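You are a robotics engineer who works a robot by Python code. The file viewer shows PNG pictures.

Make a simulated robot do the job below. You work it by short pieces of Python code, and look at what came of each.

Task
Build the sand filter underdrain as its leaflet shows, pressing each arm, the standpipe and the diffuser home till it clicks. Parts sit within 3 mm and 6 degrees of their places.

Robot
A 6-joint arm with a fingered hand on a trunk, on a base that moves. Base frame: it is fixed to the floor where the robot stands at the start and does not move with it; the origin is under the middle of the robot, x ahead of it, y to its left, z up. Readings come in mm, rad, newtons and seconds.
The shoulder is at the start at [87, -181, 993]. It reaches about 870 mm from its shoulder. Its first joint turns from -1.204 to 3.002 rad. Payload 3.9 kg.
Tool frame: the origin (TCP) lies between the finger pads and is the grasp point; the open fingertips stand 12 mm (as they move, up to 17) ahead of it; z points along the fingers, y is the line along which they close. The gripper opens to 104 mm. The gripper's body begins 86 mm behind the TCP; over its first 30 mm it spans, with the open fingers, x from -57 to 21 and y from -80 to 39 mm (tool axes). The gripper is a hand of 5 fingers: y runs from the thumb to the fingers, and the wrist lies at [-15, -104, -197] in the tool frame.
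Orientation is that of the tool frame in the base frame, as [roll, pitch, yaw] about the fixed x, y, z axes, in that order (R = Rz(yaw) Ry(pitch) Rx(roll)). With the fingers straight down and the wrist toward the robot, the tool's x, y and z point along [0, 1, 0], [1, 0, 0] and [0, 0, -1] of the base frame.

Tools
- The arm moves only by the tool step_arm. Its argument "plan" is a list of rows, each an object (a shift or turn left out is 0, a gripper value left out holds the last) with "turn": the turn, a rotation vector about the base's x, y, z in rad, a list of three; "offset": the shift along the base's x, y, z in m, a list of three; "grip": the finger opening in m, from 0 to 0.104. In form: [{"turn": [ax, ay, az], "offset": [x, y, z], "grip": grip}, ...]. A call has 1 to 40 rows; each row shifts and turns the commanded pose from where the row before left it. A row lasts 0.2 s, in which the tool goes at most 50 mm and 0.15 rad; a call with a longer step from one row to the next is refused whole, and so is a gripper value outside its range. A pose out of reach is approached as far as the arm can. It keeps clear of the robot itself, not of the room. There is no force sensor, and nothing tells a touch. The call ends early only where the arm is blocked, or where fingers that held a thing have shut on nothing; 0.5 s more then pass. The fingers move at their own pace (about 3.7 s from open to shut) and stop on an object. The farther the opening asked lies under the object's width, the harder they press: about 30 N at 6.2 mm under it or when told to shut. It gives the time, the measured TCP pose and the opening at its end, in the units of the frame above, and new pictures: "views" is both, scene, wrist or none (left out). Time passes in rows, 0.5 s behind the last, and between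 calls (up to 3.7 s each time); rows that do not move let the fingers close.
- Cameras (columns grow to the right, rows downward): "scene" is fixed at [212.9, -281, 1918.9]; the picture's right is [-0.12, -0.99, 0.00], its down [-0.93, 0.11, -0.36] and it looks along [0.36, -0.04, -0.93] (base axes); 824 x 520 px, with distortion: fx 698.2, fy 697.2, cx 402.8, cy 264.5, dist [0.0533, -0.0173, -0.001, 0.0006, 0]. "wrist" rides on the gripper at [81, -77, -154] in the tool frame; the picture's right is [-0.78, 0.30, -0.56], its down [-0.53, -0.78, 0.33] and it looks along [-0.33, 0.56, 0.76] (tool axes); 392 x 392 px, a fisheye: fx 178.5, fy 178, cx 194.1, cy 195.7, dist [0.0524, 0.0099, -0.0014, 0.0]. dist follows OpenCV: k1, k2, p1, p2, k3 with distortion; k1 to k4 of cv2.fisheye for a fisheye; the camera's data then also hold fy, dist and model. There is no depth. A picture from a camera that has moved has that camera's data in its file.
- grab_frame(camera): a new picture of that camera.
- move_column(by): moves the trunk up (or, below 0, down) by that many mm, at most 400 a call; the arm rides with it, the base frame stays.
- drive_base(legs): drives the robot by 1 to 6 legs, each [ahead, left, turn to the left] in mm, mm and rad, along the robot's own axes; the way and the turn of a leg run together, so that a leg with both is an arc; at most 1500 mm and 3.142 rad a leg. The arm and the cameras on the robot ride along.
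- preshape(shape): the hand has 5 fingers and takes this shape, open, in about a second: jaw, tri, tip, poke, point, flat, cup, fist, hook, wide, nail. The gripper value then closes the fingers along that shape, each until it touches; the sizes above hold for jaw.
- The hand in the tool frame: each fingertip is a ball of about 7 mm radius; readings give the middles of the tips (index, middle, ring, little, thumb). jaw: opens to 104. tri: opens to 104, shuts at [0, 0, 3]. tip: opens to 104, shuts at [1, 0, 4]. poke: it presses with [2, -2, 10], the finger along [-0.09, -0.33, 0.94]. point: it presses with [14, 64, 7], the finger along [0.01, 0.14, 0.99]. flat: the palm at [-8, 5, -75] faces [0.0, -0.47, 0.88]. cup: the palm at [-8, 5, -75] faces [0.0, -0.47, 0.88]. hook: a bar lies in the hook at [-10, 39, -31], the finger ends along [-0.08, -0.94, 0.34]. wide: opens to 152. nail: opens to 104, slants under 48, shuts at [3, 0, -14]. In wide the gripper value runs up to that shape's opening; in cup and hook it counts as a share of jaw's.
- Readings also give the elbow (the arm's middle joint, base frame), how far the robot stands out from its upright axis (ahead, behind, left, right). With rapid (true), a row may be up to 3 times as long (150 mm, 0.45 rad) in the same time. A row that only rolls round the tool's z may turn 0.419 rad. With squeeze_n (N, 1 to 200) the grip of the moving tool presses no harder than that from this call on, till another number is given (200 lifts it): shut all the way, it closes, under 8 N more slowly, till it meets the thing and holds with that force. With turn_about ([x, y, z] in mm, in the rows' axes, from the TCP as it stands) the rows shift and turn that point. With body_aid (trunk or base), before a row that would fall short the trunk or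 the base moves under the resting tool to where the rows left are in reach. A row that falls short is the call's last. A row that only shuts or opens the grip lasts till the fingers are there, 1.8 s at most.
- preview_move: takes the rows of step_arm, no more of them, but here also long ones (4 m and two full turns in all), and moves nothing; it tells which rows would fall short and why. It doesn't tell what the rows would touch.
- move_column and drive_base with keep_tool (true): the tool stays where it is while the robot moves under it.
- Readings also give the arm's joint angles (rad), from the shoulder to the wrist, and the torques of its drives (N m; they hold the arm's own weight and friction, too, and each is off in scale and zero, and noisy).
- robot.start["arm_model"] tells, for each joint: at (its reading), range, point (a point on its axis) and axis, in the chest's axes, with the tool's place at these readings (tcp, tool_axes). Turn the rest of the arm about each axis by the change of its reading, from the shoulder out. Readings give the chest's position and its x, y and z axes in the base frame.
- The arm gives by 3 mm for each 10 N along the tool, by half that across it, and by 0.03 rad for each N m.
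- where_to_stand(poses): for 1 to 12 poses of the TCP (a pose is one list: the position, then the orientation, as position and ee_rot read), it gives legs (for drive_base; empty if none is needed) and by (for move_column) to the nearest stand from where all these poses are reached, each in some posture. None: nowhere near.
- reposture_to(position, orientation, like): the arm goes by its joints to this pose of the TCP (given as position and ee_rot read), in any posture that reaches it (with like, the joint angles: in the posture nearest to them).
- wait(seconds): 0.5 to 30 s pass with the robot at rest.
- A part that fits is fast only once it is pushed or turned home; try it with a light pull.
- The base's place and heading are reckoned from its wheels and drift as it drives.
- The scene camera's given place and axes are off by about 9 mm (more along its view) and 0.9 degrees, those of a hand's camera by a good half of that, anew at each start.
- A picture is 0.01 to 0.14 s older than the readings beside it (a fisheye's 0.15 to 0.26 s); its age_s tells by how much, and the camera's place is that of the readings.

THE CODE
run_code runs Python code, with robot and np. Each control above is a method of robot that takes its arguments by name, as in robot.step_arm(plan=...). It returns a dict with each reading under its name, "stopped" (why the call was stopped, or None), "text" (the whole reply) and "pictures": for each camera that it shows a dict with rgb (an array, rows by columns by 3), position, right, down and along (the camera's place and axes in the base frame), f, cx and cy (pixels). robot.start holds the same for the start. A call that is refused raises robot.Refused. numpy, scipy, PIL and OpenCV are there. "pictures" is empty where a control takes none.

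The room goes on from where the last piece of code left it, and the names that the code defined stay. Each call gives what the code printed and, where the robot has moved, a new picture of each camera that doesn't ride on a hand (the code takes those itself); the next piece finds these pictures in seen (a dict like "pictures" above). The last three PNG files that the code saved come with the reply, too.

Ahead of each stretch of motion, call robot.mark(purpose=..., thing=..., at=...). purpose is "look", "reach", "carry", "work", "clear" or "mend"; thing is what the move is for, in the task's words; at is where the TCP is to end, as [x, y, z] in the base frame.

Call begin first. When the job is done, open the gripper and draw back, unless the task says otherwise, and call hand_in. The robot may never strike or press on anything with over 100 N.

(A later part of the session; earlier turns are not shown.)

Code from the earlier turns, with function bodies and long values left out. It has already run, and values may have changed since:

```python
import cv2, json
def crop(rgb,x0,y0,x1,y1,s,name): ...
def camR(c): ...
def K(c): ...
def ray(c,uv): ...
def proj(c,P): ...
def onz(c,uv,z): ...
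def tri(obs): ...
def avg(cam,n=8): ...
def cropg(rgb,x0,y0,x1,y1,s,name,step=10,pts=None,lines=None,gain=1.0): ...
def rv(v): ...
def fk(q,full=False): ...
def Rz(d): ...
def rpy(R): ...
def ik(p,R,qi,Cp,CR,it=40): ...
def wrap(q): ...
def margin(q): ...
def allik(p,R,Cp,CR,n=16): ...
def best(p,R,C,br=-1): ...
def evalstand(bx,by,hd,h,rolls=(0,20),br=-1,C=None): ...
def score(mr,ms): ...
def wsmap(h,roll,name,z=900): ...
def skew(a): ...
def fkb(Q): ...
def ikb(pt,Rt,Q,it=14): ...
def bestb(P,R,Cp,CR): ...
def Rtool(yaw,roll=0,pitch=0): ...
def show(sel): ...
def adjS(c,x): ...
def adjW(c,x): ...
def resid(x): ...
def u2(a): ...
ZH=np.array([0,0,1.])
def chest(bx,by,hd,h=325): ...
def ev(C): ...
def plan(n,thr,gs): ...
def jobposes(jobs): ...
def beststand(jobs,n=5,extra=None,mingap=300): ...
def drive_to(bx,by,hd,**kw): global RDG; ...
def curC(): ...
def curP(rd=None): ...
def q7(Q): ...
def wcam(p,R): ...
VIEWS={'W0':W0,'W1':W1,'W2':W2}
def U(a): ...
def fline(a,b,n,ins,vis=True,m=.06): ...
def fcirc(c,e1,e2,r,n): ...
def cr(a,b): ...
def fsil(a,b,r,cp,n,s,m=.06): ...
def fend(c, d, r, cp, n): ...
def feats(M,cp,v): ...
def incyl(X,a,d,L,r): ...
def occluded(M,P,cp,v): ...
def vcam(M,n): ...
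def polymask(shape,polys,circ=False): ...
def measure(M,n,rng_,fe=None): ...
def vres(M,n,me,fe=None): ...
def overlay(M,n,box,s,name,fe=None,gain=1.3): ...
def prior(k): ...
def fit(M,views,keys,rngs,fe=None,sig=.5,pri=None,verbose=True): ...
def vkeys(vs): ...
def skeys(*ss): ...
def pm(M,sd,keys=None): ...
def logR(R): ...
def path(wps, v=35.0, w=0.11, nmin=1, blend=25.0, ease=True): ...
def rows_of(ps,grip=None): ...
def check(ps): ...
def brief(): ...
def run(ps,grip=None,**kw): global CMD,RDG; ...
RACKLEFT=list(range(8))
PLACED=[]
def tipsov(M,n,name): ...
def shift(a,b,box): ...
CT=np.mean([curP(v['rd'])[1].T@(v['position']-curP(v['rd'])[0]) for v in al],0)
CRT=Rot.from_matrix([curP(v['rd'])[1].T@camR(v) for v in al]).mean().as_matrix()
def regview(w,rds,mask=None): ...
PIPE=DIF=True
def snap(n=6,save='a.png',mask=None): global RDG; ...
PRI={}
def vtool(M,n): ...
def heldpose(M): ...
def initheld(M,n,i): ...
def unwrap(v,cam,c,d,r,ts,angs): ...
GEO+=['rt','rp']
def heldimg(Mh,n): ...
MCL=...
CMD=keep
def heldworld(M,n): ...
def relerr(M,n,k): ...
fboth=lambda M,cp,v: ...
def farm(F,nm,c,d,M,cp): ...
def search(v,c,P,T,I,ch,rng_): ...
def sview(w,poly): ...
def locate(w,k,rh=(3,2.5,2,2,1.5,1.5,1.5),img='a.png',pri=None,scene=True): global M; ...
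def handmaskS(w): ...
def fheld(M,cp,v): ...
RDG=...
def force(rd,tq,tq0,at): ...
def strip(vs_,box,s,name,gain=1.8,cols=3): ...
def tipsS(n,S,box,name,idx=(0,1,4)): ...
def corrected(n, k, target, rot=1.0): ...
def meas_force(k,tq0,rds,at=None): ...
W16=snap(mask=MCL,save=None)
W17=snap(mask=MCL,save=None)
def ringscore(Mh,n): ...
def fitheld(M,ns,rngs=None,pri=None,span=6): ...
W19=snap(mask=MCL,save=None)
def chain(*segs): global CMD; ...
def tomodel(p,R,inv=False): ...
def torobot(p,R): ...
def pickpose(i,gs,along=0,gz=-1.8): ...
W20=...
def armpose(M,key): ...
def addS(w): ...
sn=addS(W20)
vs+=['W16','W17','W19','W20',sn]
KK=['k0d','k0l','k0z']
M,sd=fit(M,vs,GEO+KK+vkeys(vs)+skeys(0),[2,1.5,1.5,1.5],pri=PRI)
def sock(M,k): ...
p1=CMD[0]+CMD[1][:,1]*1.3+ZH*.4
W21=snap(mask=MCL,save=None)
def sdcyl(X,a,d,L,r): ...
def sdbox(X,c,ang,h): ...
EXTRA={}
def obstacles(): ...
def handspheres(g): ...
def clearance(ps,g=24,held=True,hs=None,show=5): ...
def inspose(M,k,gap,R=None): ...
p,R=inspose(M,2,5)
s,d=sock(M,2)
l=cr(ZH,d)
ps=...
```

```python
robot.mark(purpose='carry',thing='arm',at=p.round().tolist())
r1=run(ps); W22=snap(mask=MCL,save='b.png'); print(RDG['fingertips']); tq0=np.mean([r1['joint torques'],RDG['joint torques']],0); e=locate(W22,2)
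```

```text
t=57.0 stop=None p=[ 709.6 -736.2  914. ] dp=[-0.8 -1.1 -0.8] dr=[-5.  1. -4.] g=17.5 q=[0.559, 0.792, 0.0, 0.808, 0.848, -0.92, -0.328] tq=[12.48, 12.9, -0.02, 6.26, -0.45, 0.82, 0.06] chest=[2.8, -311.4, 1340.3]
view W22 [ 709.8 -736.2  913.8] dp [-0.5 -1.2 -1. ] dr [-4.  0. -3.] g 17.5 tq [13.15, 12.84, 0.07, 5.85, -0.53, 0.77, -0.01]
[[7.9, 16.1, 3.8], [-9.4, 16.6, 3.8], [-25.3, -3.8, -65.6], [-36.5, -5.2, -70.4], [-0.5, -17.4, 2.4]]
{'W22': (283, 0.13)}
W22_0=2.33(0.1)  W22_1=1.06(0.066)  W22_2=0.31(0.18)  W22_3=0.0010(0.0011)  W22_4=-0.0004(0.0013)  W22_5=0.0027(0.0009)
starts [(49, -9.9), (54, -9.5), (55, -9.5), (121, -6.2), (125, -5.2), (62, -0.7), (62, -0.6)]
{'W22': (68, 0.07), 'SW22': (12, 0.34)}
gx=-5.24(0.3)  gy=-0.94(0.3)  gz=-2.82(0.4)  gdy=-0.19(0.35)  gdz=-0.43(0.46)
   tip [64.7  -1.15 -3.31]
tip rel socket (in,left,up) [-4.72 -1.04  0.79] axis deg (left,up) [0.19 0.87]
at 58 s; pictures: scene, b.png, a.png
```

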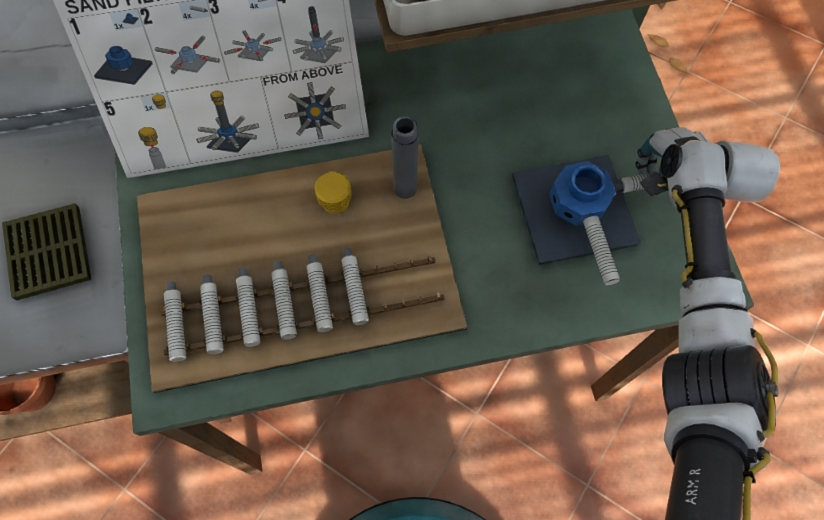

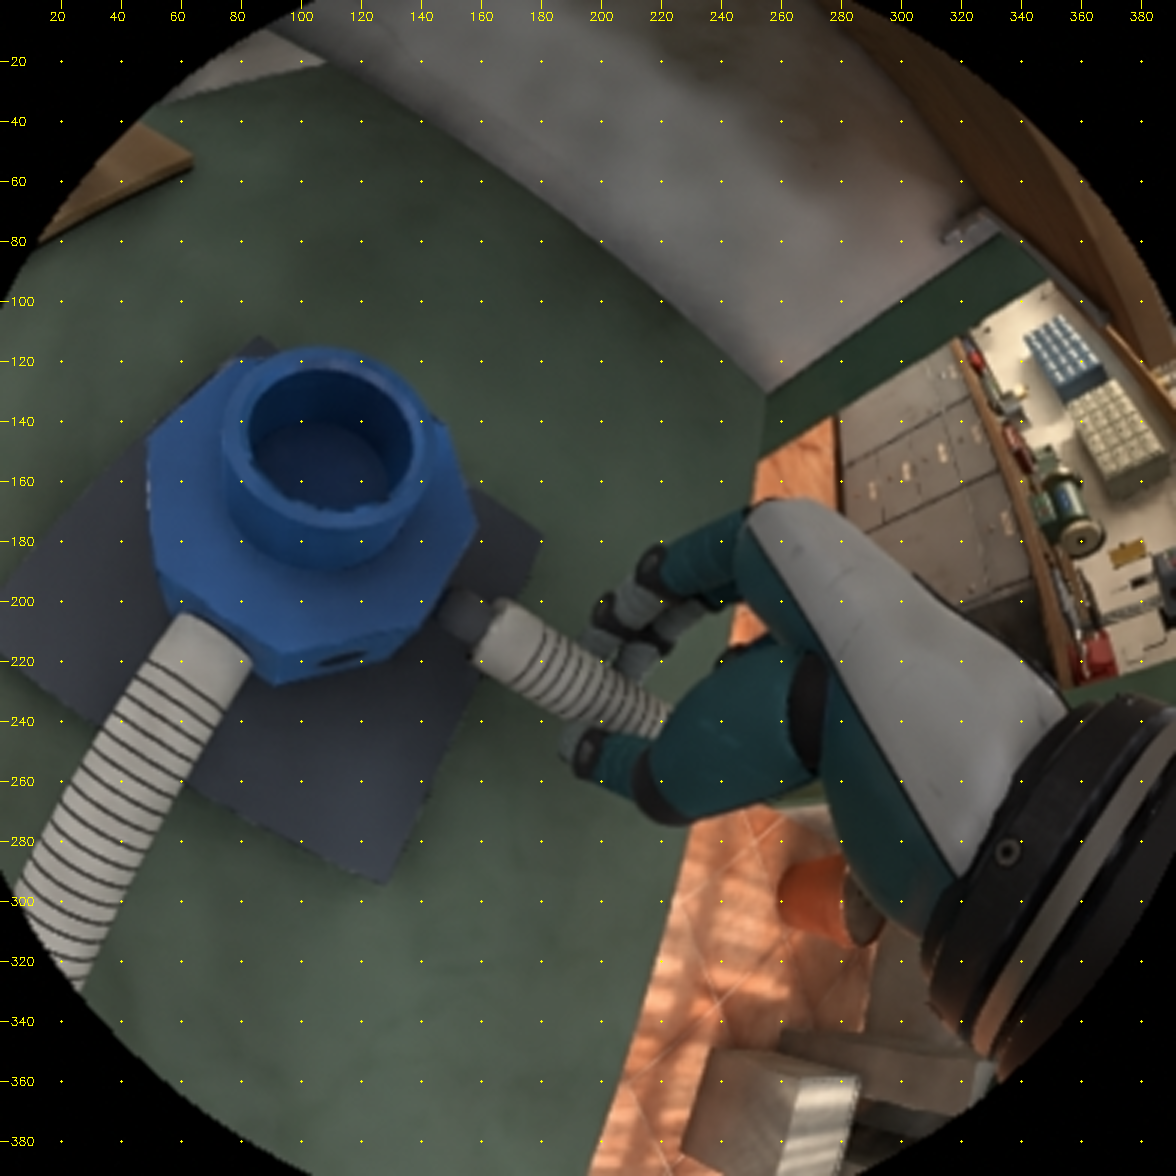

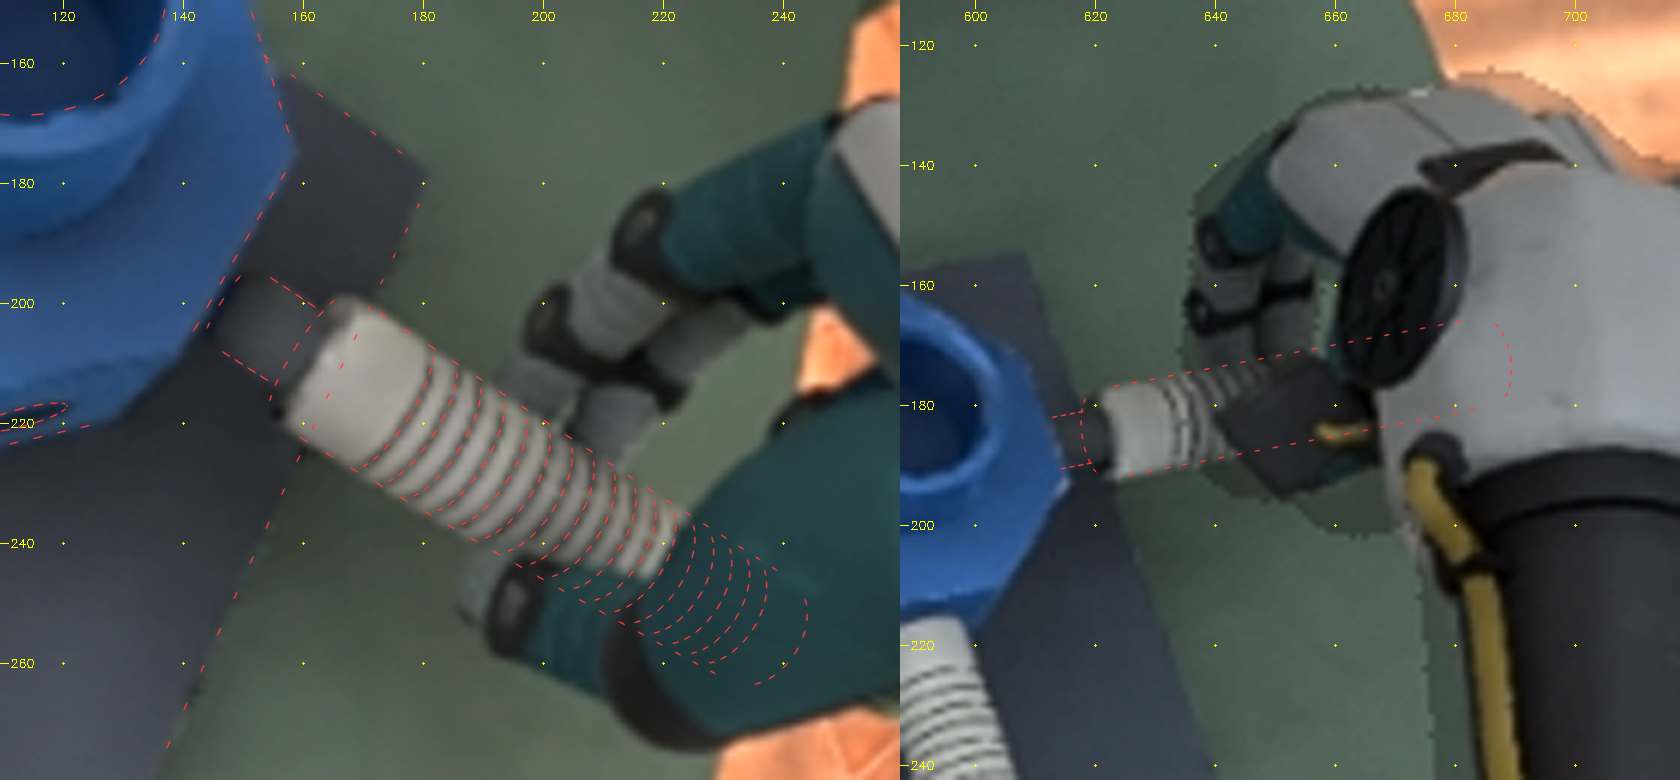

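```python
def toolcam(M):
    x=np.array([M['W'+i] for i in '012345']); return CT+CRT@x[:3],CRT@rv(x[3:])
def refit(add,extra=(),rngs=(2,1.5,1.5),show=()):
    global M,vs
    vs+=[a for a in add if a not in vs]; t0,R0_=toolcam(M); c,dh=heldpose(M)
    M,sd=fit(M,vs,GEO+KK+list(extra)+vkeys(vs)+skeys(*sorted({VIEWS[n].get('stand',1) for n in vs}-{1})),list(rngs),pri=PRI,verbose=False)
    t1,R1=toolcam(M); c=t1+R1@R0_.T@(c-t0); dh=R1@R0_.T@dh; M.update(gx=c[0],gy=c[1],gz=c[2],gdy=62*dh[1]/abs(dh[0]),gdz=62*dh[2]/abs(dh[0]))
    pm(M,sd,['hx','hy','ha','pa','ap','zt','zb','zs','zn','az','al','rp']+KK+['W'+i for i in '012345']+vkeys(add)+list(show)); return sd
sn=addS(W22); VIEWS[sn]['occ']=W22['occ']; VIEWS[sn]['wt']=.3
sd=refit(['W21','W22']); VIEWS[sn]['wt']=1; VIEWS[sn]['mask']=handmaskS(W22)
for n in vs:
    if n[0]=='W': print(n,np.array([M[f'{n}_{i}'] for i in range(6)])*[1,1,1,1e3,1e3,1e3])
Mr=dict(M); initheld(Mr,'W21',6)
print(shift(W21,W22,(168,208,194,232)),shift(W21,W22,(196,224,218,240)))
e=locate(W22,2,img=None); e=locate(W22,2,pri={'gz':(Mr['gz'],.4),'gdz':(Mr['gdz'],.4)})
```

```text
hx=698.05(0.33)  hy=-623.10(0.31)  ha=5.72(0.096)  pa=5.75(0.077)  ap=44.86(0.071)  zt=936.57(2.8)  zb=897.02(2.8)  zs=916.39(2.8)  zn=960.53(2.8)  az=887.38(2.8)  al=108.32(0.16)  rp=4.9860(0.0055)  k0d=1.18(0.12)  k0l=-0.07(0.14)  k0z=1.11(0.16)  W0=-3.99(1.6)  W1=-3.45(1)  W2=-1.43(2.1)  W3=0.0105(0.0008)  W4=-0.0003(0.00071)  W5=-0.0109(0.00093)  W21_0=0.15(0.22)  W21_1=0.12(0.21)  W21_2=0.31(0.18)  W21_3=0.0002(0.00073)  W21_4=0.0000(0.00084)  W21_5=-0.0005(0.00069)  W22_0=0.33(0.41)  W22_1=0.22(0.4)  W22_2=0.23(0.22)  W22_3=0.0011(0.0011)  W22_4=0.0001(0.0013)  W22_5=0.0014(0.0012)
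W0 [ 0.028  0.049  0.218  1.473 -0.659 -0.217]
W1 [-0.507 -0.885  0.622  0.831 -1.571  1.274]
W2 [-0.242 -0.165  0.028  0.034  1.839  1.267]
W3 [-0.111  0.333 -1.276 -2.998  2.639 -2.647]
W4 [ 0.141 -6.037  2.682 -1.238 -1.76  14.683]
W5 [-0.258 -0.084  0.228 -1.495 -0.751 -0.678]
W6 [ 0.112 -0.354 -0.962 -0.814  0.714 -0.325]
W7 [ 0.348 -0.019 -0.298 -1.55  -0.081  0.39 ]
W8 [ 0.194 -0.102  0.46   0.166 -0.004  0.184]
W9 [ 0.147  0.083 -0.218  0.122  0.998  0.065]
W16 [-0.038  0.414 -0.078  0.177  1.363  0.188]
W17 [-0.518 -0.084  0.14   0.343  1.07  -0.417]
W19 [-0.579  0.193  0.263  0.62   0.506 -0.154]
W20 [ 0.374 -0.191 -0.285  0.581 -0.378 -0.057]
W21 [ 0.151  0.121  0.307  0.217  0.    -0.543]
W22 [0.334 0.223 0.231 1.095 0.063 1.429]
rack pose in hand [np.float64(-6.07), np.float64(0.63), np.float64(-2.27), np.float64(-0.08), np.float64(-0.1)]
[-0.227  0.219] [-0.056  1.057]
{'W22': (285, 0.12)}
W22_0=0.37(0.1)  W22_1=0.24(0.065)  W22_2=0.22(0.17)  W22_3=0.0012(0.0011)  W22_4=0.0002(0.0012)  W22_5=0.0017(0.00089)
starts [(50, -10.2), (53, -10.0), (-38, -7.6), (125, -5.8), (125, -5.8), (62, -1.2), (62, -1.1)]
{'W22': (68, 0.07), 'SW22': (12, 0.36)}
gx=-5.80(0.31)  gy=0.29(0.3)  gz=-2.96(0.41)  gdy=-0.25(0.35)  gdz=-0.56(0.46)
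   tip [64.14  0.01 -3.6 ]
tip rel socket (in,left,up) [-4.59 -0.9   1.04] axis deg (left,up) [0.2 1. ]
{'W22': (285, 0.13)}
W22_0=0.37(0.1)  W22_1=0.24(0.065)  W22_2=0.22(0.17)  W22_3=0.0012(0.0011)  W22_4=0.0002(0.0012)  W22_5=0.0017(0.00089)
starts [(45, -11.0), (46, -10.9), (-30, -7.8), (124, -6.2), (123, -6.2), (62, -1.3), (62, -1.3)]
{'W22': (69, 0.08), 'SW22': (12, 0.36)}
gx=-6.17(0.2)  gy=0.41(0.27)  gz=-2.45(0.29)  gdy=0.08(0.33)  gdz=-0.23(0.31)
   tip [63.77  0.5  -2.71]
tip rel socket (in,left,up) [-4.95 -1.39  0.15] axis deg (left,up) [-0.1  0.7]
at 58 s; pictures: a.png
```

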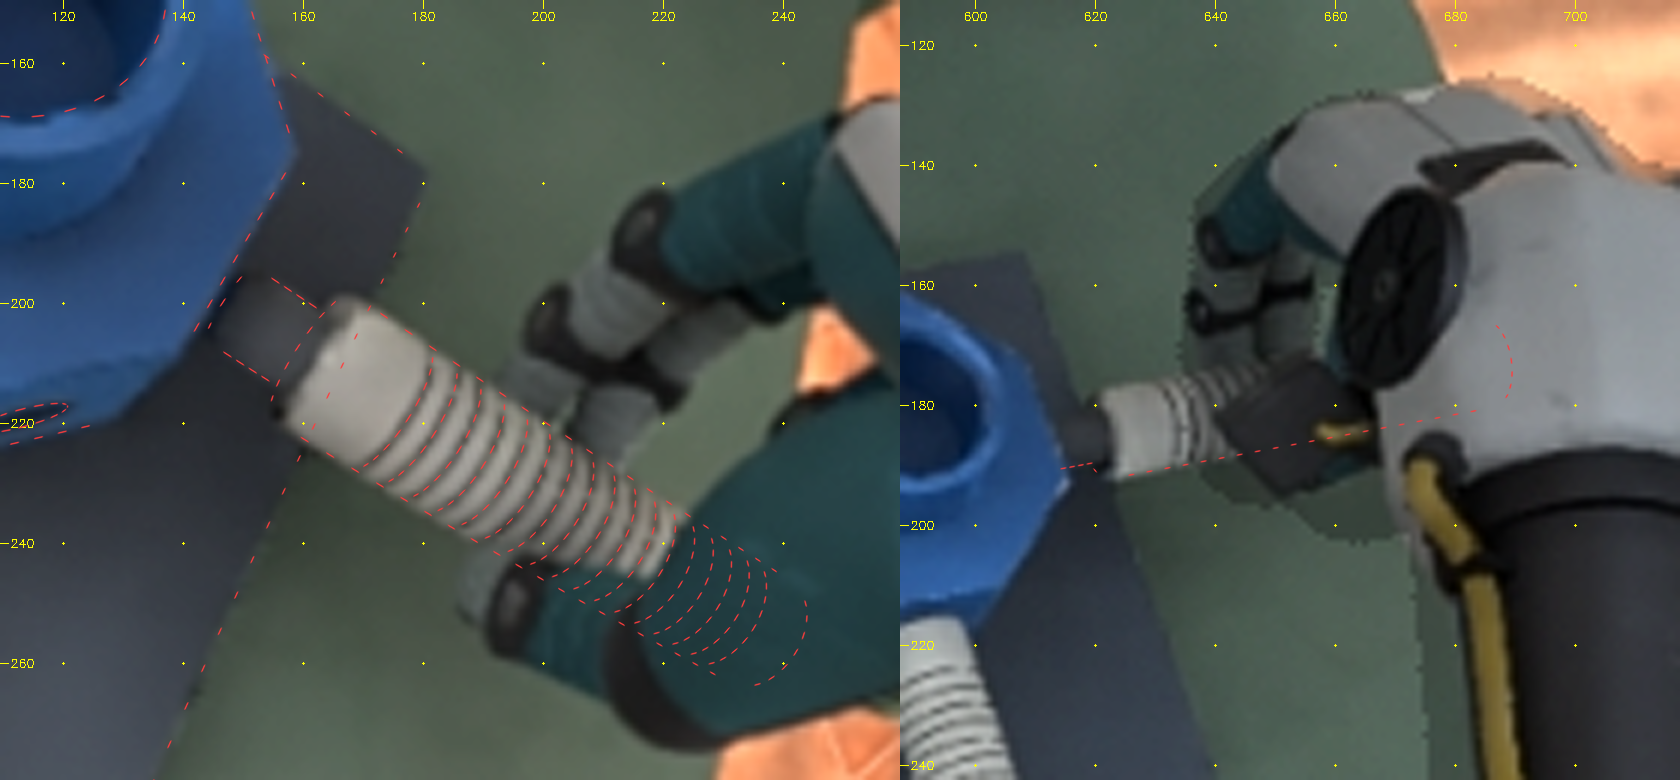

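```python
VIEWS[sn]['occ']=[]
HP={'gz':(Mr['gz'],.5),'gdz':(Mr['gdz'],.6)}
s,d=sock(M,2); l=cr(ZH,d)
robot.mark(purpose='work',thing='arm',at=(CMD[0]+d*20).round().tolist())
p0=CMD[0]+l*1.2
r1=run([(p0+d*x,CMD[1]) for x in (1.8,3.3)])
W23=snap(mask=MCL,save=None); e=locate(W23,2,pri=HP)
```

```text
t=58.1 stop=None p=[ 708.5 -731.9  914.6] dp=[-0.4  0.  -0.2] dr=[-5. -1. -4.] g=17.5 q=[0.531, 0.796, 0.0, 0.848, 0.846, -0.925, -0.298] tq=[12.51, 13.45, 0.03, 6.11, -0.53, 0.77, 0.03] chest=[2.7, -311.5, 1340.3]
view W23 [ 708.4 -732.2  915. ] dp [-0.4 -0.3  0.2] dr [-4. -0. -3.] g 17.5 tq [12.9, 12.94, -0.05, 5.86, -0.54, 0.77, 0.03]
{'W23': (303, 0.13)}
W23_0=0.20(0.097)  W23_1=-0.68(0.065)  W23_2=-0.15(0.17)  W23_3=0.0014(0.0011)  W23_4=0.0001(0.0012)  W23_5=0.0016(0.00087)
starts [(31, -10.9), (31, -10.9), (31, -10.9), (119, -6.2), (119, -6.1), (57, -1.4), (57, -1.3)]
{'W23': (67, 0.1), 'SW23': (12, 0.53)}
gx=-6.18(0.25)  gy=0.54(0.31)  gz=-2.49(0.34)  gdy=-0.07(0.38)  gdz=-0.14(0.39)
   tip [63.76  0.46 -2.65]
tip rel socket (in,left,up) [-1.7  -0.07  0.87] axis deg (left,up) [0.04 0.62]
at 59 s; pictures: scene, a.png
```

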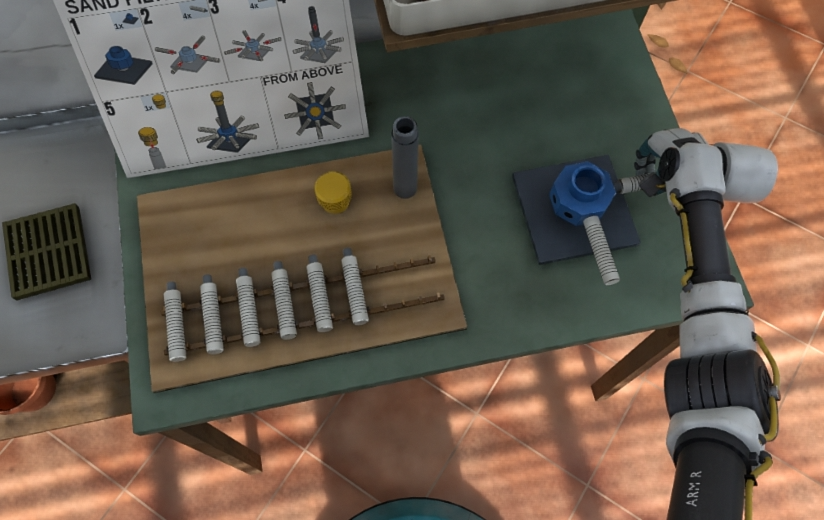

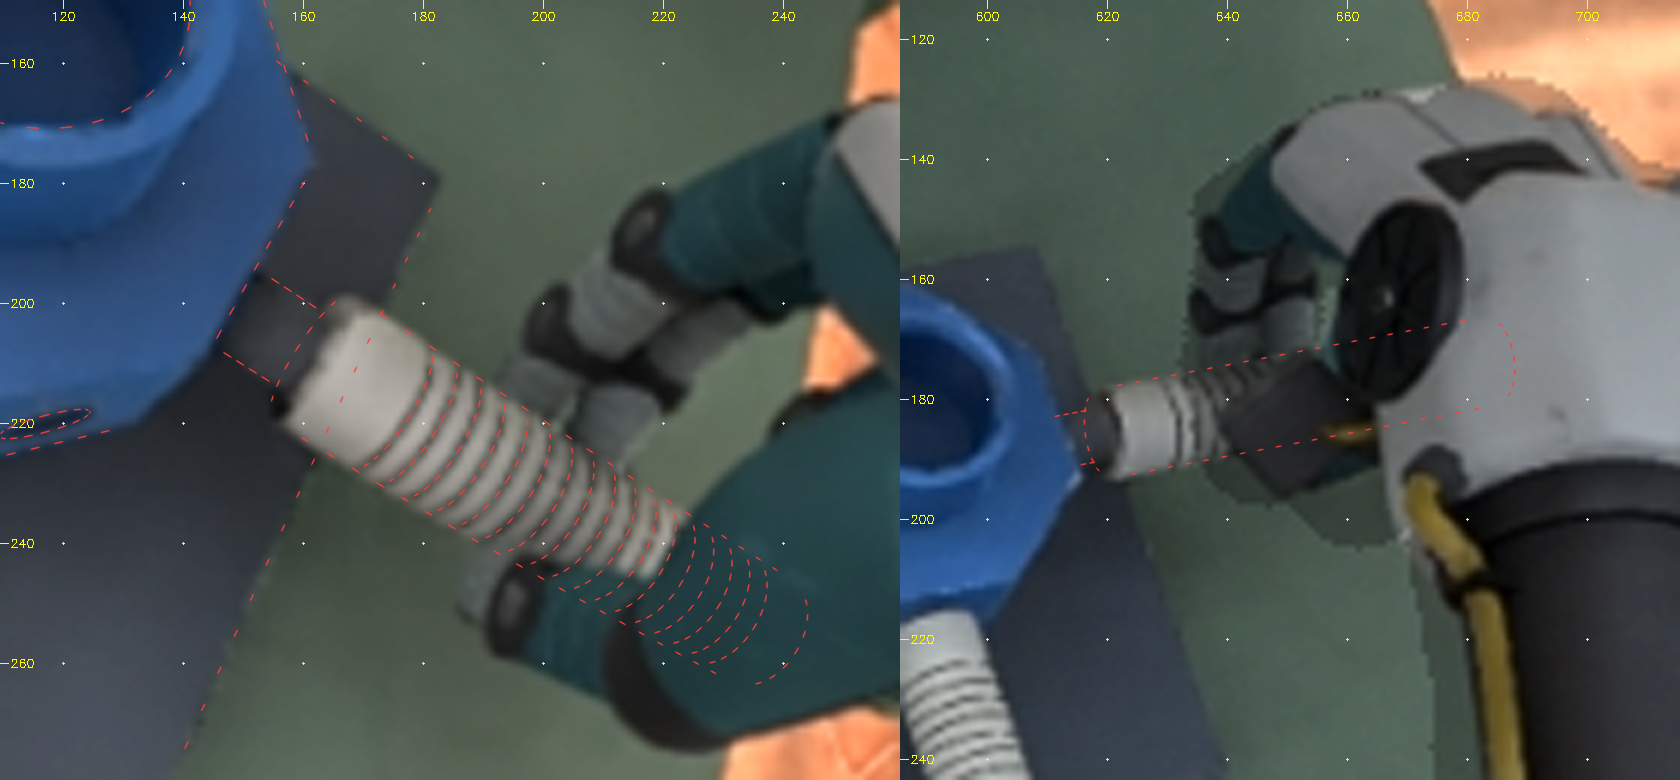

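```python
p0=CMD[0]-ZH*.7
r1=run([(p0+d*x,CMD[1]) for x in (.6,1.5,2.5,4)])
W24=snap(mask=MCL,save=None); e=locate(W24,2,pri=HP); F=meas_force(2,tq0,[r1,RDG])
if e[0]>.7 and F[0]>-2:
    p0=CMD[0]+ZH*.4; D=14.6-e[0]
    r1=run([(p0+d*x,CMD[1]) for x in list(np.linspace(0,D,4)[1:])+[D+4,D+8,D+11]])
    W25=snap(mask=MCL,save=None); print(RDG['fingertips']); e=locate(W25,2,img='b.png'); meas_force(2,tq0,[r1],at=[0,0,0]); meas_force(2,tq0,[RDG],at=[0,0,0])
```

```text
t=59.9 stop=None p=[ 707.5 -728.1  914.9] dp=[-1.  -0.2  0.8] dr=[-3. -1. -5.] g=17.5 q=[0.511, 0.794, 0.0, 0.876, 0.84, -0.927, -0.274] tq=[12.76, 12.14, 0.18, 5.59, -0.67, 0.64, -0.06] chest=[2.8, -311.5, 1340.3]
view W24 [ 707.8 -728.4  915. ] dp [-0.6 -0.5  1. ] dr [-4. -1. -4.] g 17.7 tq [12.4, 12.28, 0.13, 6.02, -0.59, 0.75, 0.02]
{'W24': (290, 0.14)}
W24_0=0.44(0.097)  W24_1=-0.30(0.066)  W24_2=0.10(0.16)  W24_3=-0.0001(0.0011)  W24_4=0.0004(0.0012)  W24_5=0.0012(0.00089)
starts [(42, -11.4), (43, -11.3), (41, -11.2), (113, -6.0), (-26, -4.2), (58, -0.9), (58, -0.9)]
{'W24': (62, 0.1), 'SW24': (9, 0.64)}
gx=-5.97(0.29)  gy=0.98(0.37)  gz=-2.64(0.38)  gdy=-1.32(0.52)  gdz=0.36(0.43)
   tip [63.95 -0.51 -2.23]
tip rel socket (in,left,up) [2.69 0.76 0.69] axis deg (left,up) [1.13 0.09]
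force on part (in,left,up) [0.2 0.2 1.3]
t=62.1 stop=None p=[ 705.1 -712.9  913.4] dp=[-1.1 -7.8 -1.1] dr=[-9. -1. -9.] g=17.7 q=[0.44, 0.787, 0.0, 1.0, 0.791, -0.939, -0.168] tq=[11.87, 4.41, 0.03, 8.53, 1.98, -0.66, 0.45] chest=[3.9, -314.0, 1340.7]
view W25 [ 706.  -713.2  914.3] dp [-0.2 -8.  -0.2] dr [-9. -1. -7.] g 17.3 tq [12.34, 5.07, -0.18, 8.2, 2.12, -0.65, 0.43]
[[8.1, 17.5, 4.4], [-10.1, 17.7, 4.3], [-25.3, -3.8, -65.6], [-36.5, -5.2, -70.4], [-2.8, -15.9, 2.4]]
{'W25': (318, 0.15)}
W25_0=-0.05(0.079)  W25_1=0.26(0.065)  W25_2=0.62(0.14)  W25_3=0.0015(0.001)  W25_4=-0.0003(0.0011)  W25_5=0.0028(0.00084)
starts [(42, -15.2), (80, -9.6), (80, -9.5), (47, -4.5), (47, -4.6), (47, -4.5), (-6, 0.5)]
{'W25': (54, 0.09), 'SW25': (5, 0.38)}
gx=-9.53(0.53)  gy=1.35(0.39)  gz=-3.03(0.63)  gdy=-1.06(0.66)  gdz=-0.26(0.69)
   tip [60.4   0.15 -3.33]
tip rel socket (in,left,up) [15.1   0.75  1.29] axis deg (left,up) [0.82 0.44]
force on part (in,left,up) [-13.1  -4.8  -0.4]
force on part (in,left,up) [-13.5  -5.   -0.7]
at 63 s; pictures: scene, a.png, b.png
```

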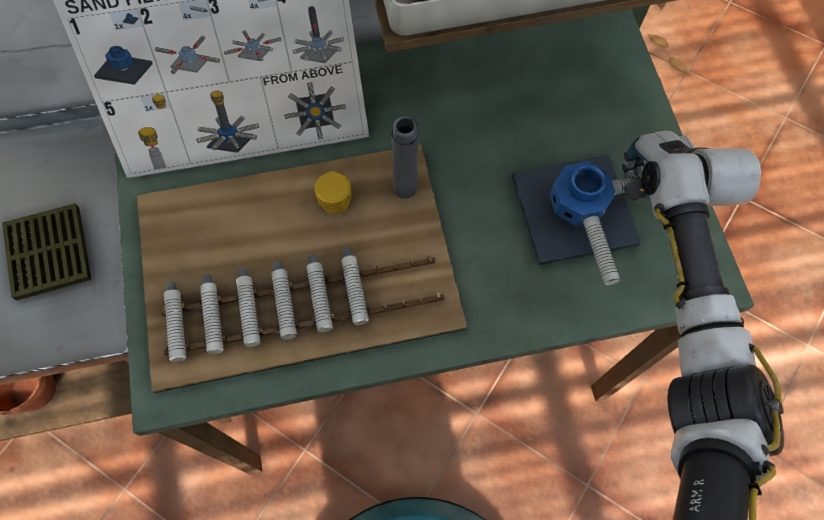

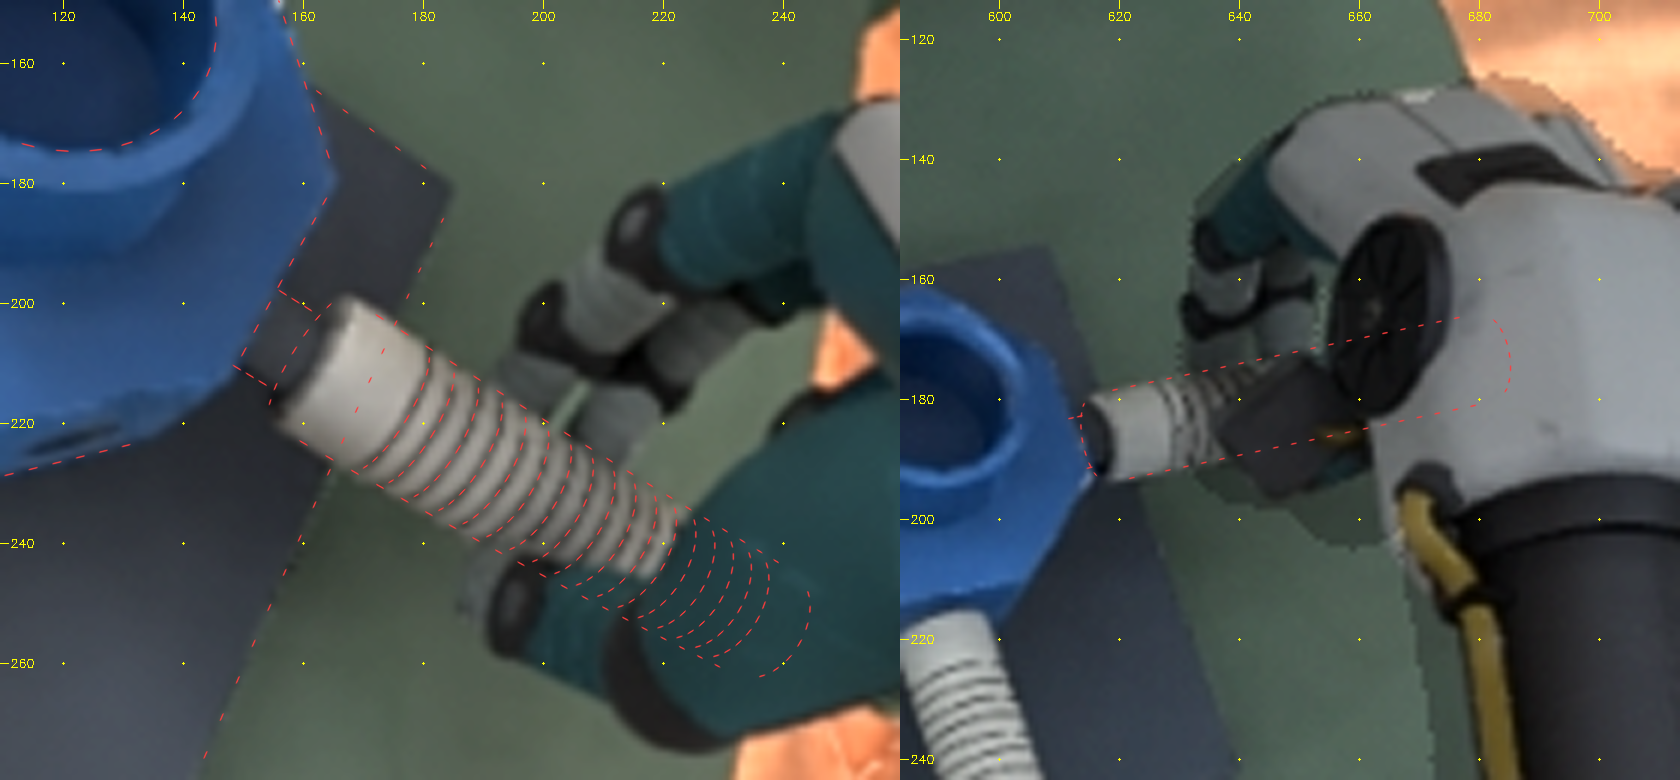

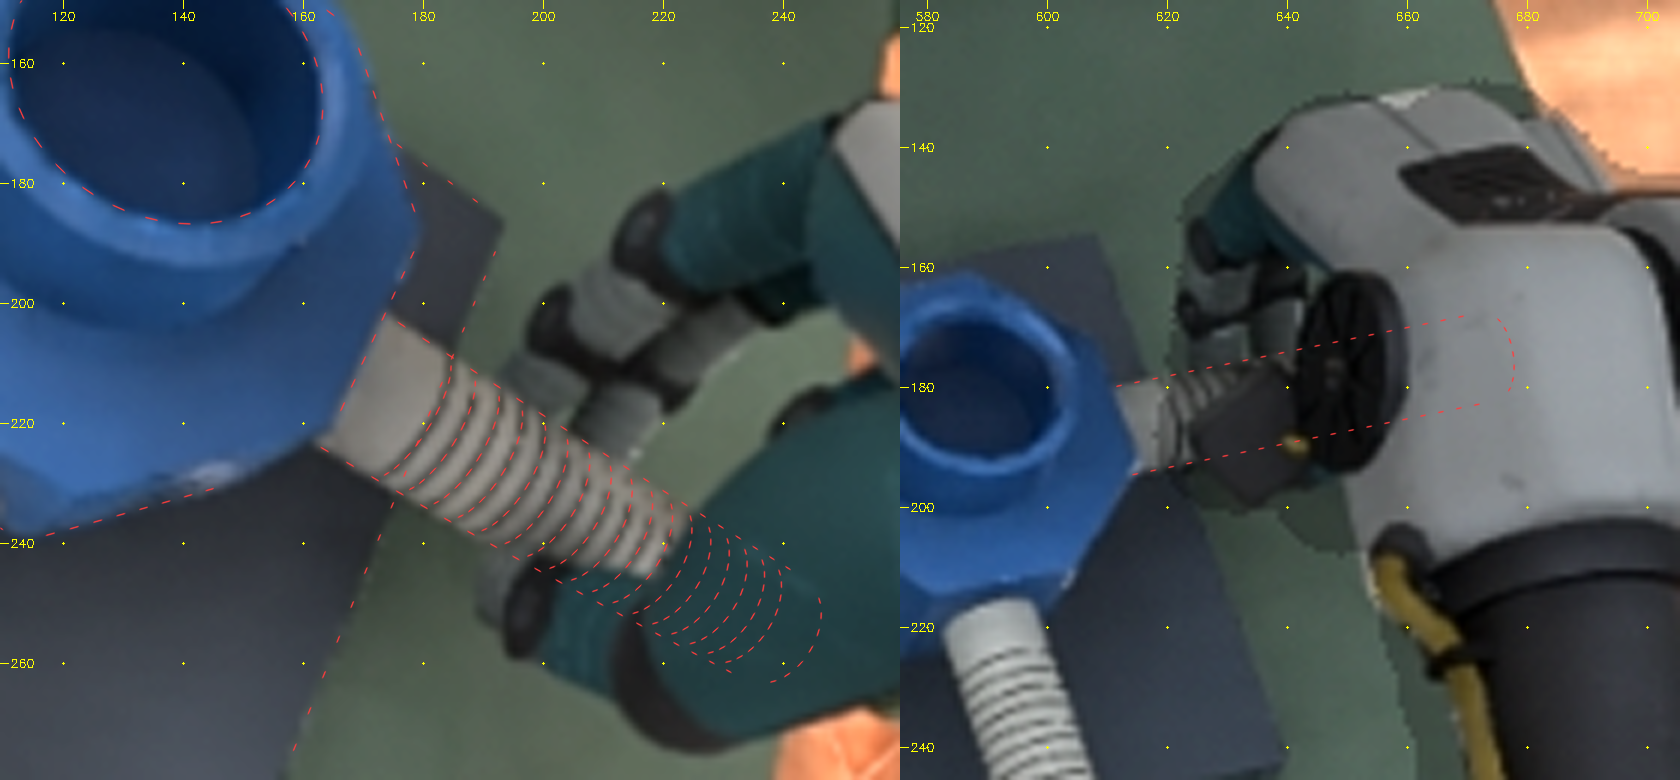

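```python
def seatfit(w,k):
    # depth of a seated arm, with its axis held on the socket's line
    global M
    n=w['name']; keep=w['arms']; w['occ']=[armpose(M,('s',k))]
    M,sd=fit(M,[n],vkeys([n]),[4,3,2,1.5,1.5],pri={f'{n}_{i}':(0,.7 if i<3 else .002) for i in range(6)},verbose=False)
    w['occ']=[]; sn=sview(w,[(0,0),(1,1),(0,1)]); VIEWS[sn]['mask']=handmaskS(w)
    def fe(M,cp,v): F={}; farm(F,'h',*armpose(M,('s',k)),M,cp); return F
    Mh=dict(M); Mh[f'k{k}d']=1.15; Mh[f'k{k}z']=1.0
    Mh,sd=fit(Mh,[n,sn],[f'k{k}{a}' for a in 'dly'],[3,2,2,1.5,1.5],fe=fe,sig=.25,pri={f'k{k}d':(1.15,1),f'k{k}l':(0,1),f'k{k}y':(0,1)}); pm(Mh,sd); return Mh
seatfit(W25,2)
p0=CMD[0].copy()
r1=run([(p0+d*x-l*x*.15,CMD[1]) for x in (2.5,5)])
W26=snap(mask=MCL,save=None); seatfit(W26,2); meas_force(2,tq0,[r1],at=[0,0,0]); meas_force(2,tq0,[RDG],at=[0,0,0]); e=locate(W26,2,img=None)
back=(CMD[0]-curP()[0])@d+2.5+6; print(back)
p0=CMD[0].copy()
r1=run([(p0-d*x+l*x/back,CMD[1]) for x in np.linspace(0,back,5)[1:]])
W27=snap(mask=MCL,save=None); seatfit(W27,2); meas_force(2,tq0,[r1,RDG],at=[0,0,0]); e=locate(W27,2)
```

```text
{'W25': (53, 0.1), 'SW25': (5, 0.34)}
k2d=1.13(0.049)  k2l=0.02(0.13)  k2y=0.46(0.46)
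t=63.5 stop=None p=[ 704.8 -708.2  913.9] dp=[-1.6 -8.1 -0.6] dr=[-12.   3.  -7.] g=17.6 q=[0.431, 0.782, 0.0, 1.023, 0.777, -0.949, -0.145] tq=[14.55, 3.53, 0.12, 10.12, 2.62, 0.12, 0.55] chest=[4.0, -315.9, 1340.7]
view W26 [ 704.8 -708.4  914. ] dp [-1.6 -8.4 -0.4] dr [-11.   4.  -7.] g 17.6 tq [14.67, 3.96, 0.04, 10.18, 2.56, 0.11, 0.55]
{'W26': (46, 0.1), 'SW26': (4, 0.94)}
k2d=1.25(0.053)  k2l=0.00(0.14)  k2y=0.09(0.53)
force on part (in,left,up) [-15.6  -1.4  -1.5]
force on part (in,left,up) [-15.5  -1.9  -2.3]
{'W26': (304, 0.13)}
W26_0=1.00(0.08)  W26_1=-2.17(0.071)  W26_2=0.96(0.15)  W26_3=0.0014(0.0011)  W26_4=0.0002(0.0011)  W26_5=0.0059(0.00088)
starts [(29, -16.5), (73, -11.7), (74, -11.6), (73, -11.5), (13, -6.6), (13, -6.6), (10, -1.8)]
{'W26': (47, 0.08), 'SW26': (3, 0.79)}
gx=-11.55(0.54)  gy=1.04(0.45)  gz=-3.72(0.64)  gdy=-1.20(0.74)  gdz=-0.31(0.68)
   tip [58.38 -0.32 -4.07]
tip rel socket (in,left,up) [15.37  1.25  2.01] axis deg (left,up) [1.08 0.37]
16.126970397832416
t=65.3 stop=None p=[ 706.8 -712.1  913.6] dp=[-0.2  4.1 -0.9] dr=[8. 1. 6.] g=17.0 q=[0.478, 0.787, 0.0, 0.939, 0.833, -0.941, -0.229] tq=[13.49, 16.27, 0.18, 5.07, -1.66, 1.74, -0.18] chest=[1.3, -308.9, 1340.8]
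view W27 [ 706.7 -712.3  914.5] dp [-0.4  3.9  0. ] dr [8. 2. 6.] g 17.1 tq [13.27, 16.85, 0.3, 4.94, -1.9, 1.73, -0.22]
{'W27': (56, 0.08), 'SW27': (5, 0.82)}
k2d=1.22(0.046)  k2l=0.04(0.13)  k2y=0.50(0.49)
force on part (in,left,up) [7.  3.6 1.2]
{'W27': (305, 0.11)}
W27_0=0.29(0.078)  W27_1=-1.51(0.065)  W27_2=0.36(0.15)  W27_3=-0.0003(0.00099)  W27_4=0.0008(0.0011)  W27_5=0.0047(0.00082)
starts [(28, -18.9), (-20, -13.8), (6, -13.4), (6, -13.3), (49, -8.6), (48, -8.5), (8, -5.6)]
{'W27': (55, 0.07), 'SW27': (5, 0.84)}
gx=-8.60(0.52)  gy=0.69(0.39)  gz=-3.37(0.61)  gdy=-0.68(0.66)  gdz=0.90(0.72)
   tip [61.32 -0.08 -2.35]
tip rel socket (in,left,up) [14.98  0.96  1.24] axis deg (left,up) [1.31 0.25]
at 66 s; pictures: scene, a.png
```

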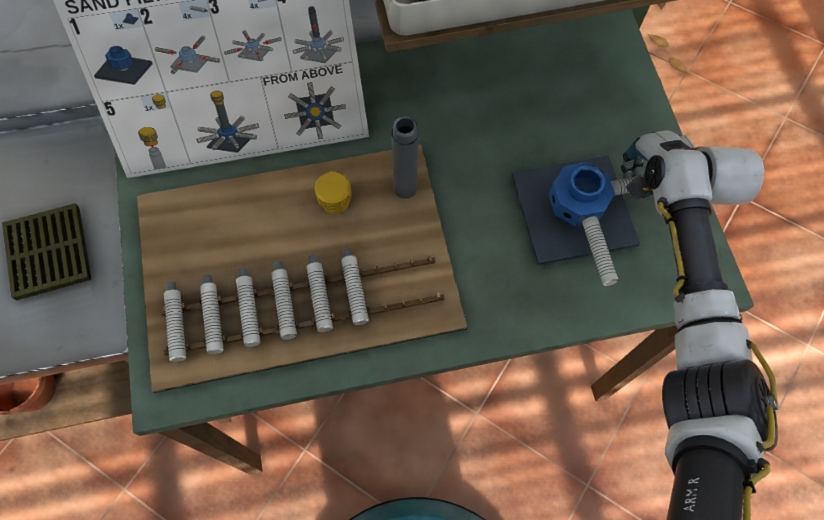

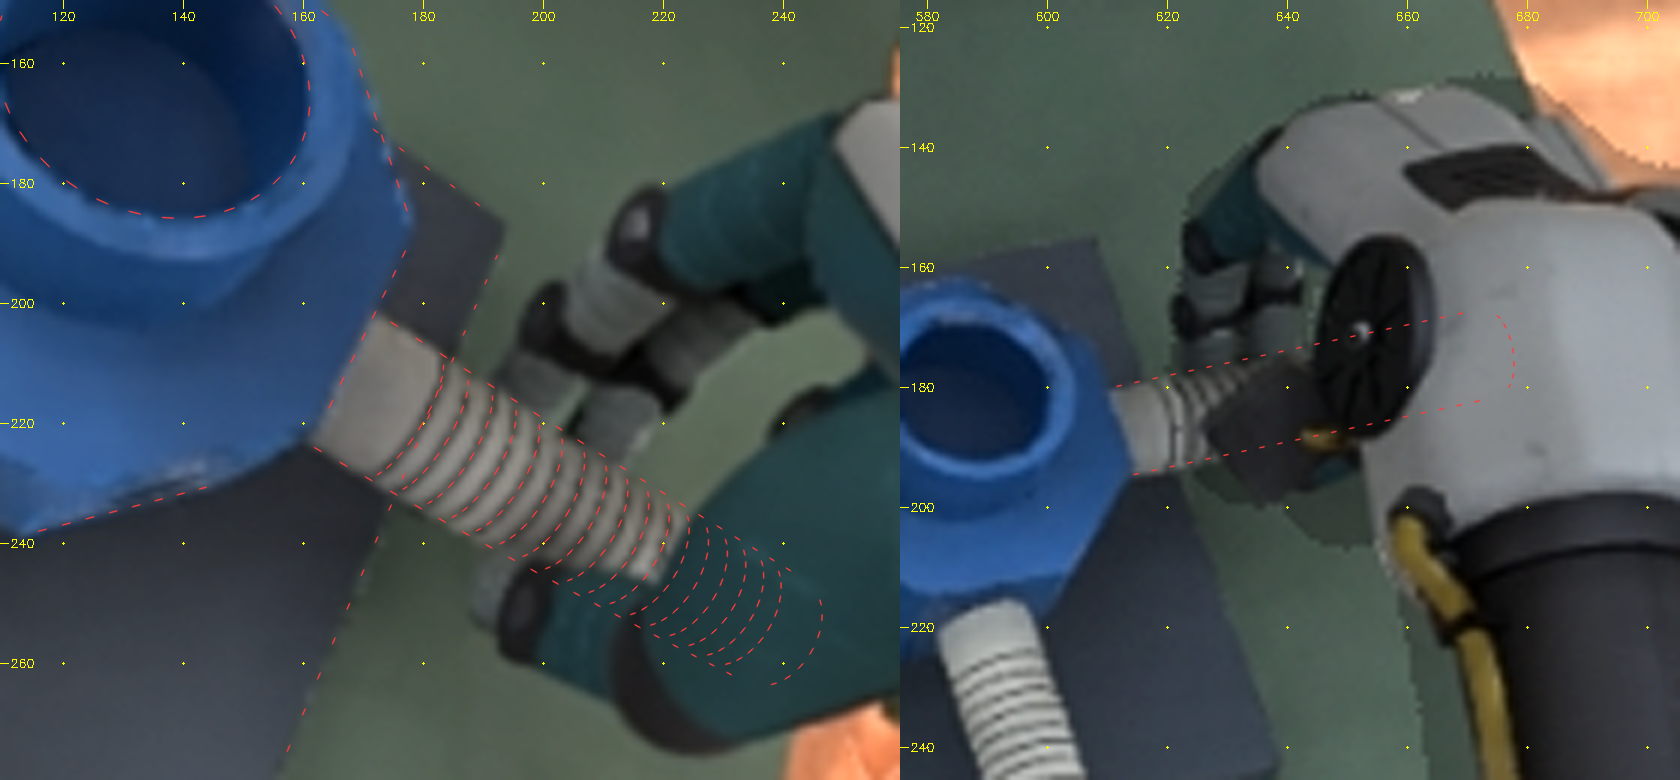

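```python
PLACED.append(2)
pg,Rg=pickpose(2,-1,along=4)
robot.mark(purpose='clear',thing='arm',at=(CMD[0]+ZH*45).round().tolist())
run([(CMD[0]+d*4,CMD[1]),(CMD[0]+d*4,CMD[1])],grip=[None,38])
up=CMD[0]+ZH*32
ps=chain(([(up,CMD[1])],dict(v=16,ease=False)),([(up+[-15,0,18],CMD[1]),([600,-660,970],Rtool(25)),(pg+[0,-40,52],Rg),(pg+ZH*32,Rg)],dict(v=46,blend=25)))
print(np.array([a for a,b in ps]).round()); clearance(ps,40,held=False); t=check(ps+[(pg,Rg)])
if 'every row' in t['text']:
    robot.mark(purpose='reach',thing='arm',at=pg.round().tolist())
    run(ps); W28=snap(); print(RDG['fingertips'])
```

```text
t=68.2 stop=None p=[ 708.4 -711.9  914.8] dp=[1.8 0.3 0.3] dr=[ 3. -0.  0.] g=38.8 q=[0.476, 0.782, 0.0, 0.946, 0.817, -0.939, -0.216] tq=[12.74, 12.15, 0.06, 5.4, -0.66, 0.84, -0.01] chest=[1.9, -311.5, 1340.9]
[[ 707. -712.  930.]
 [ 707. -712.  946.]
 [ 692. -710.  959.]
 [ 664. -696.  966.]
 [ 635. -680.  968.]
 [ 608. -661.  969.]
 [ 598. -625.  968.]
 [ 596. -581.  965.]
 [ 593. -537.  963.]
 [ 591. -493.  960.]
 [ 589. -449.  957.]
 [ 586. -405.  955.]
 [ 584. -361.  952.]
 [ 582. -317.  949.]
 [ 579. -273.  947.]
 [ 577. -229.  944.]
 [ 575. -185.  942.]
 [ 572. -141.  939.]
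 [ 571.  -99.  927.]
 [ 571.  -79.  918.]]
  hand-s2:  [ 5 10 16 20 31 47 67 91 99 99 99 99 99 99 99 99 99 99 99 99]
  hand-r2:  [99 99 99 99 99 99 99 99 99 99 99 99 99 99 99 99 71 37 16 15]
  hand-r3:  [99 99 99 99 99 99 99 99 99 99 99 99 99 99 99 63 34 28 16 15]
  hand-r1:  [99 99 99 99 99 99 99 99 99 99 99 99 99 99 99 99 99 81 40 18]
  hand-hub:  [30 30 28 20 19 22 26 29 49 82 99 99 99 99 99 99 99 99 99 99]
  hand-neck:  [51 51 44 26 20 23 31 38 59 80 99 99 99 99 99 99 99 99 99 99]
  hand-s0:  [66 71 72 59 38 29 25 26 47 81 99 99 99 99 99 99 99 99 99 99]
  hand-r4:  [99 99 99 99 99 99 99 99 99 99 99 99 99 93 56 33 31 28 36 55]
margins [0.61 0.58 0.52 0.41 0.29 0.13 0.18 0.34 0.49 0.65 0.65 0.55 0.47 0.41 0.37 0.36 0.29 0.22 0.16 0.14 0.15]
every row is in reach
fingertips at the last pose, as now bent (base frame): [[559.0, -54.0, 882.0], [577.0, -53.0, 882.0], [597.0, -84.0, 943.0], [608.0, -84.0, 949.0], [574.0, -106.0, 884.0]]
t=73.4 stop=None p=[571.4 -79.6 917.6] dp=[ 0.3 -0.4  0. ] dr=[0. 0. 1.] g=38.8 q=[0.792, -0.267, 0.0, 0.901, 0.398, -1.435, -1.152] tq=[18.45, -3.7, 0.09, 6.88, 0.08, 0.3, -0.01] chest=[3.4, -306.0, 1341.0]
view W28 [571.1 -79.8 917.4] dp [ 0.  -0.6 -0.2] dr [-1. -1.  1.] g 38.8 tq [18.18, -4.46, 0.19, 6.78, 0.0, 0.41, -0.03]
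[[9.1, 25.4, 4.3], [-9.3, 26.1, 4.5], [-25.1, -7.3, -55.6], [-36.1, -8.2, -62.5], [-0.1, -27.4, 3.3]]
at 74 s; pictures: scene, a.png
```

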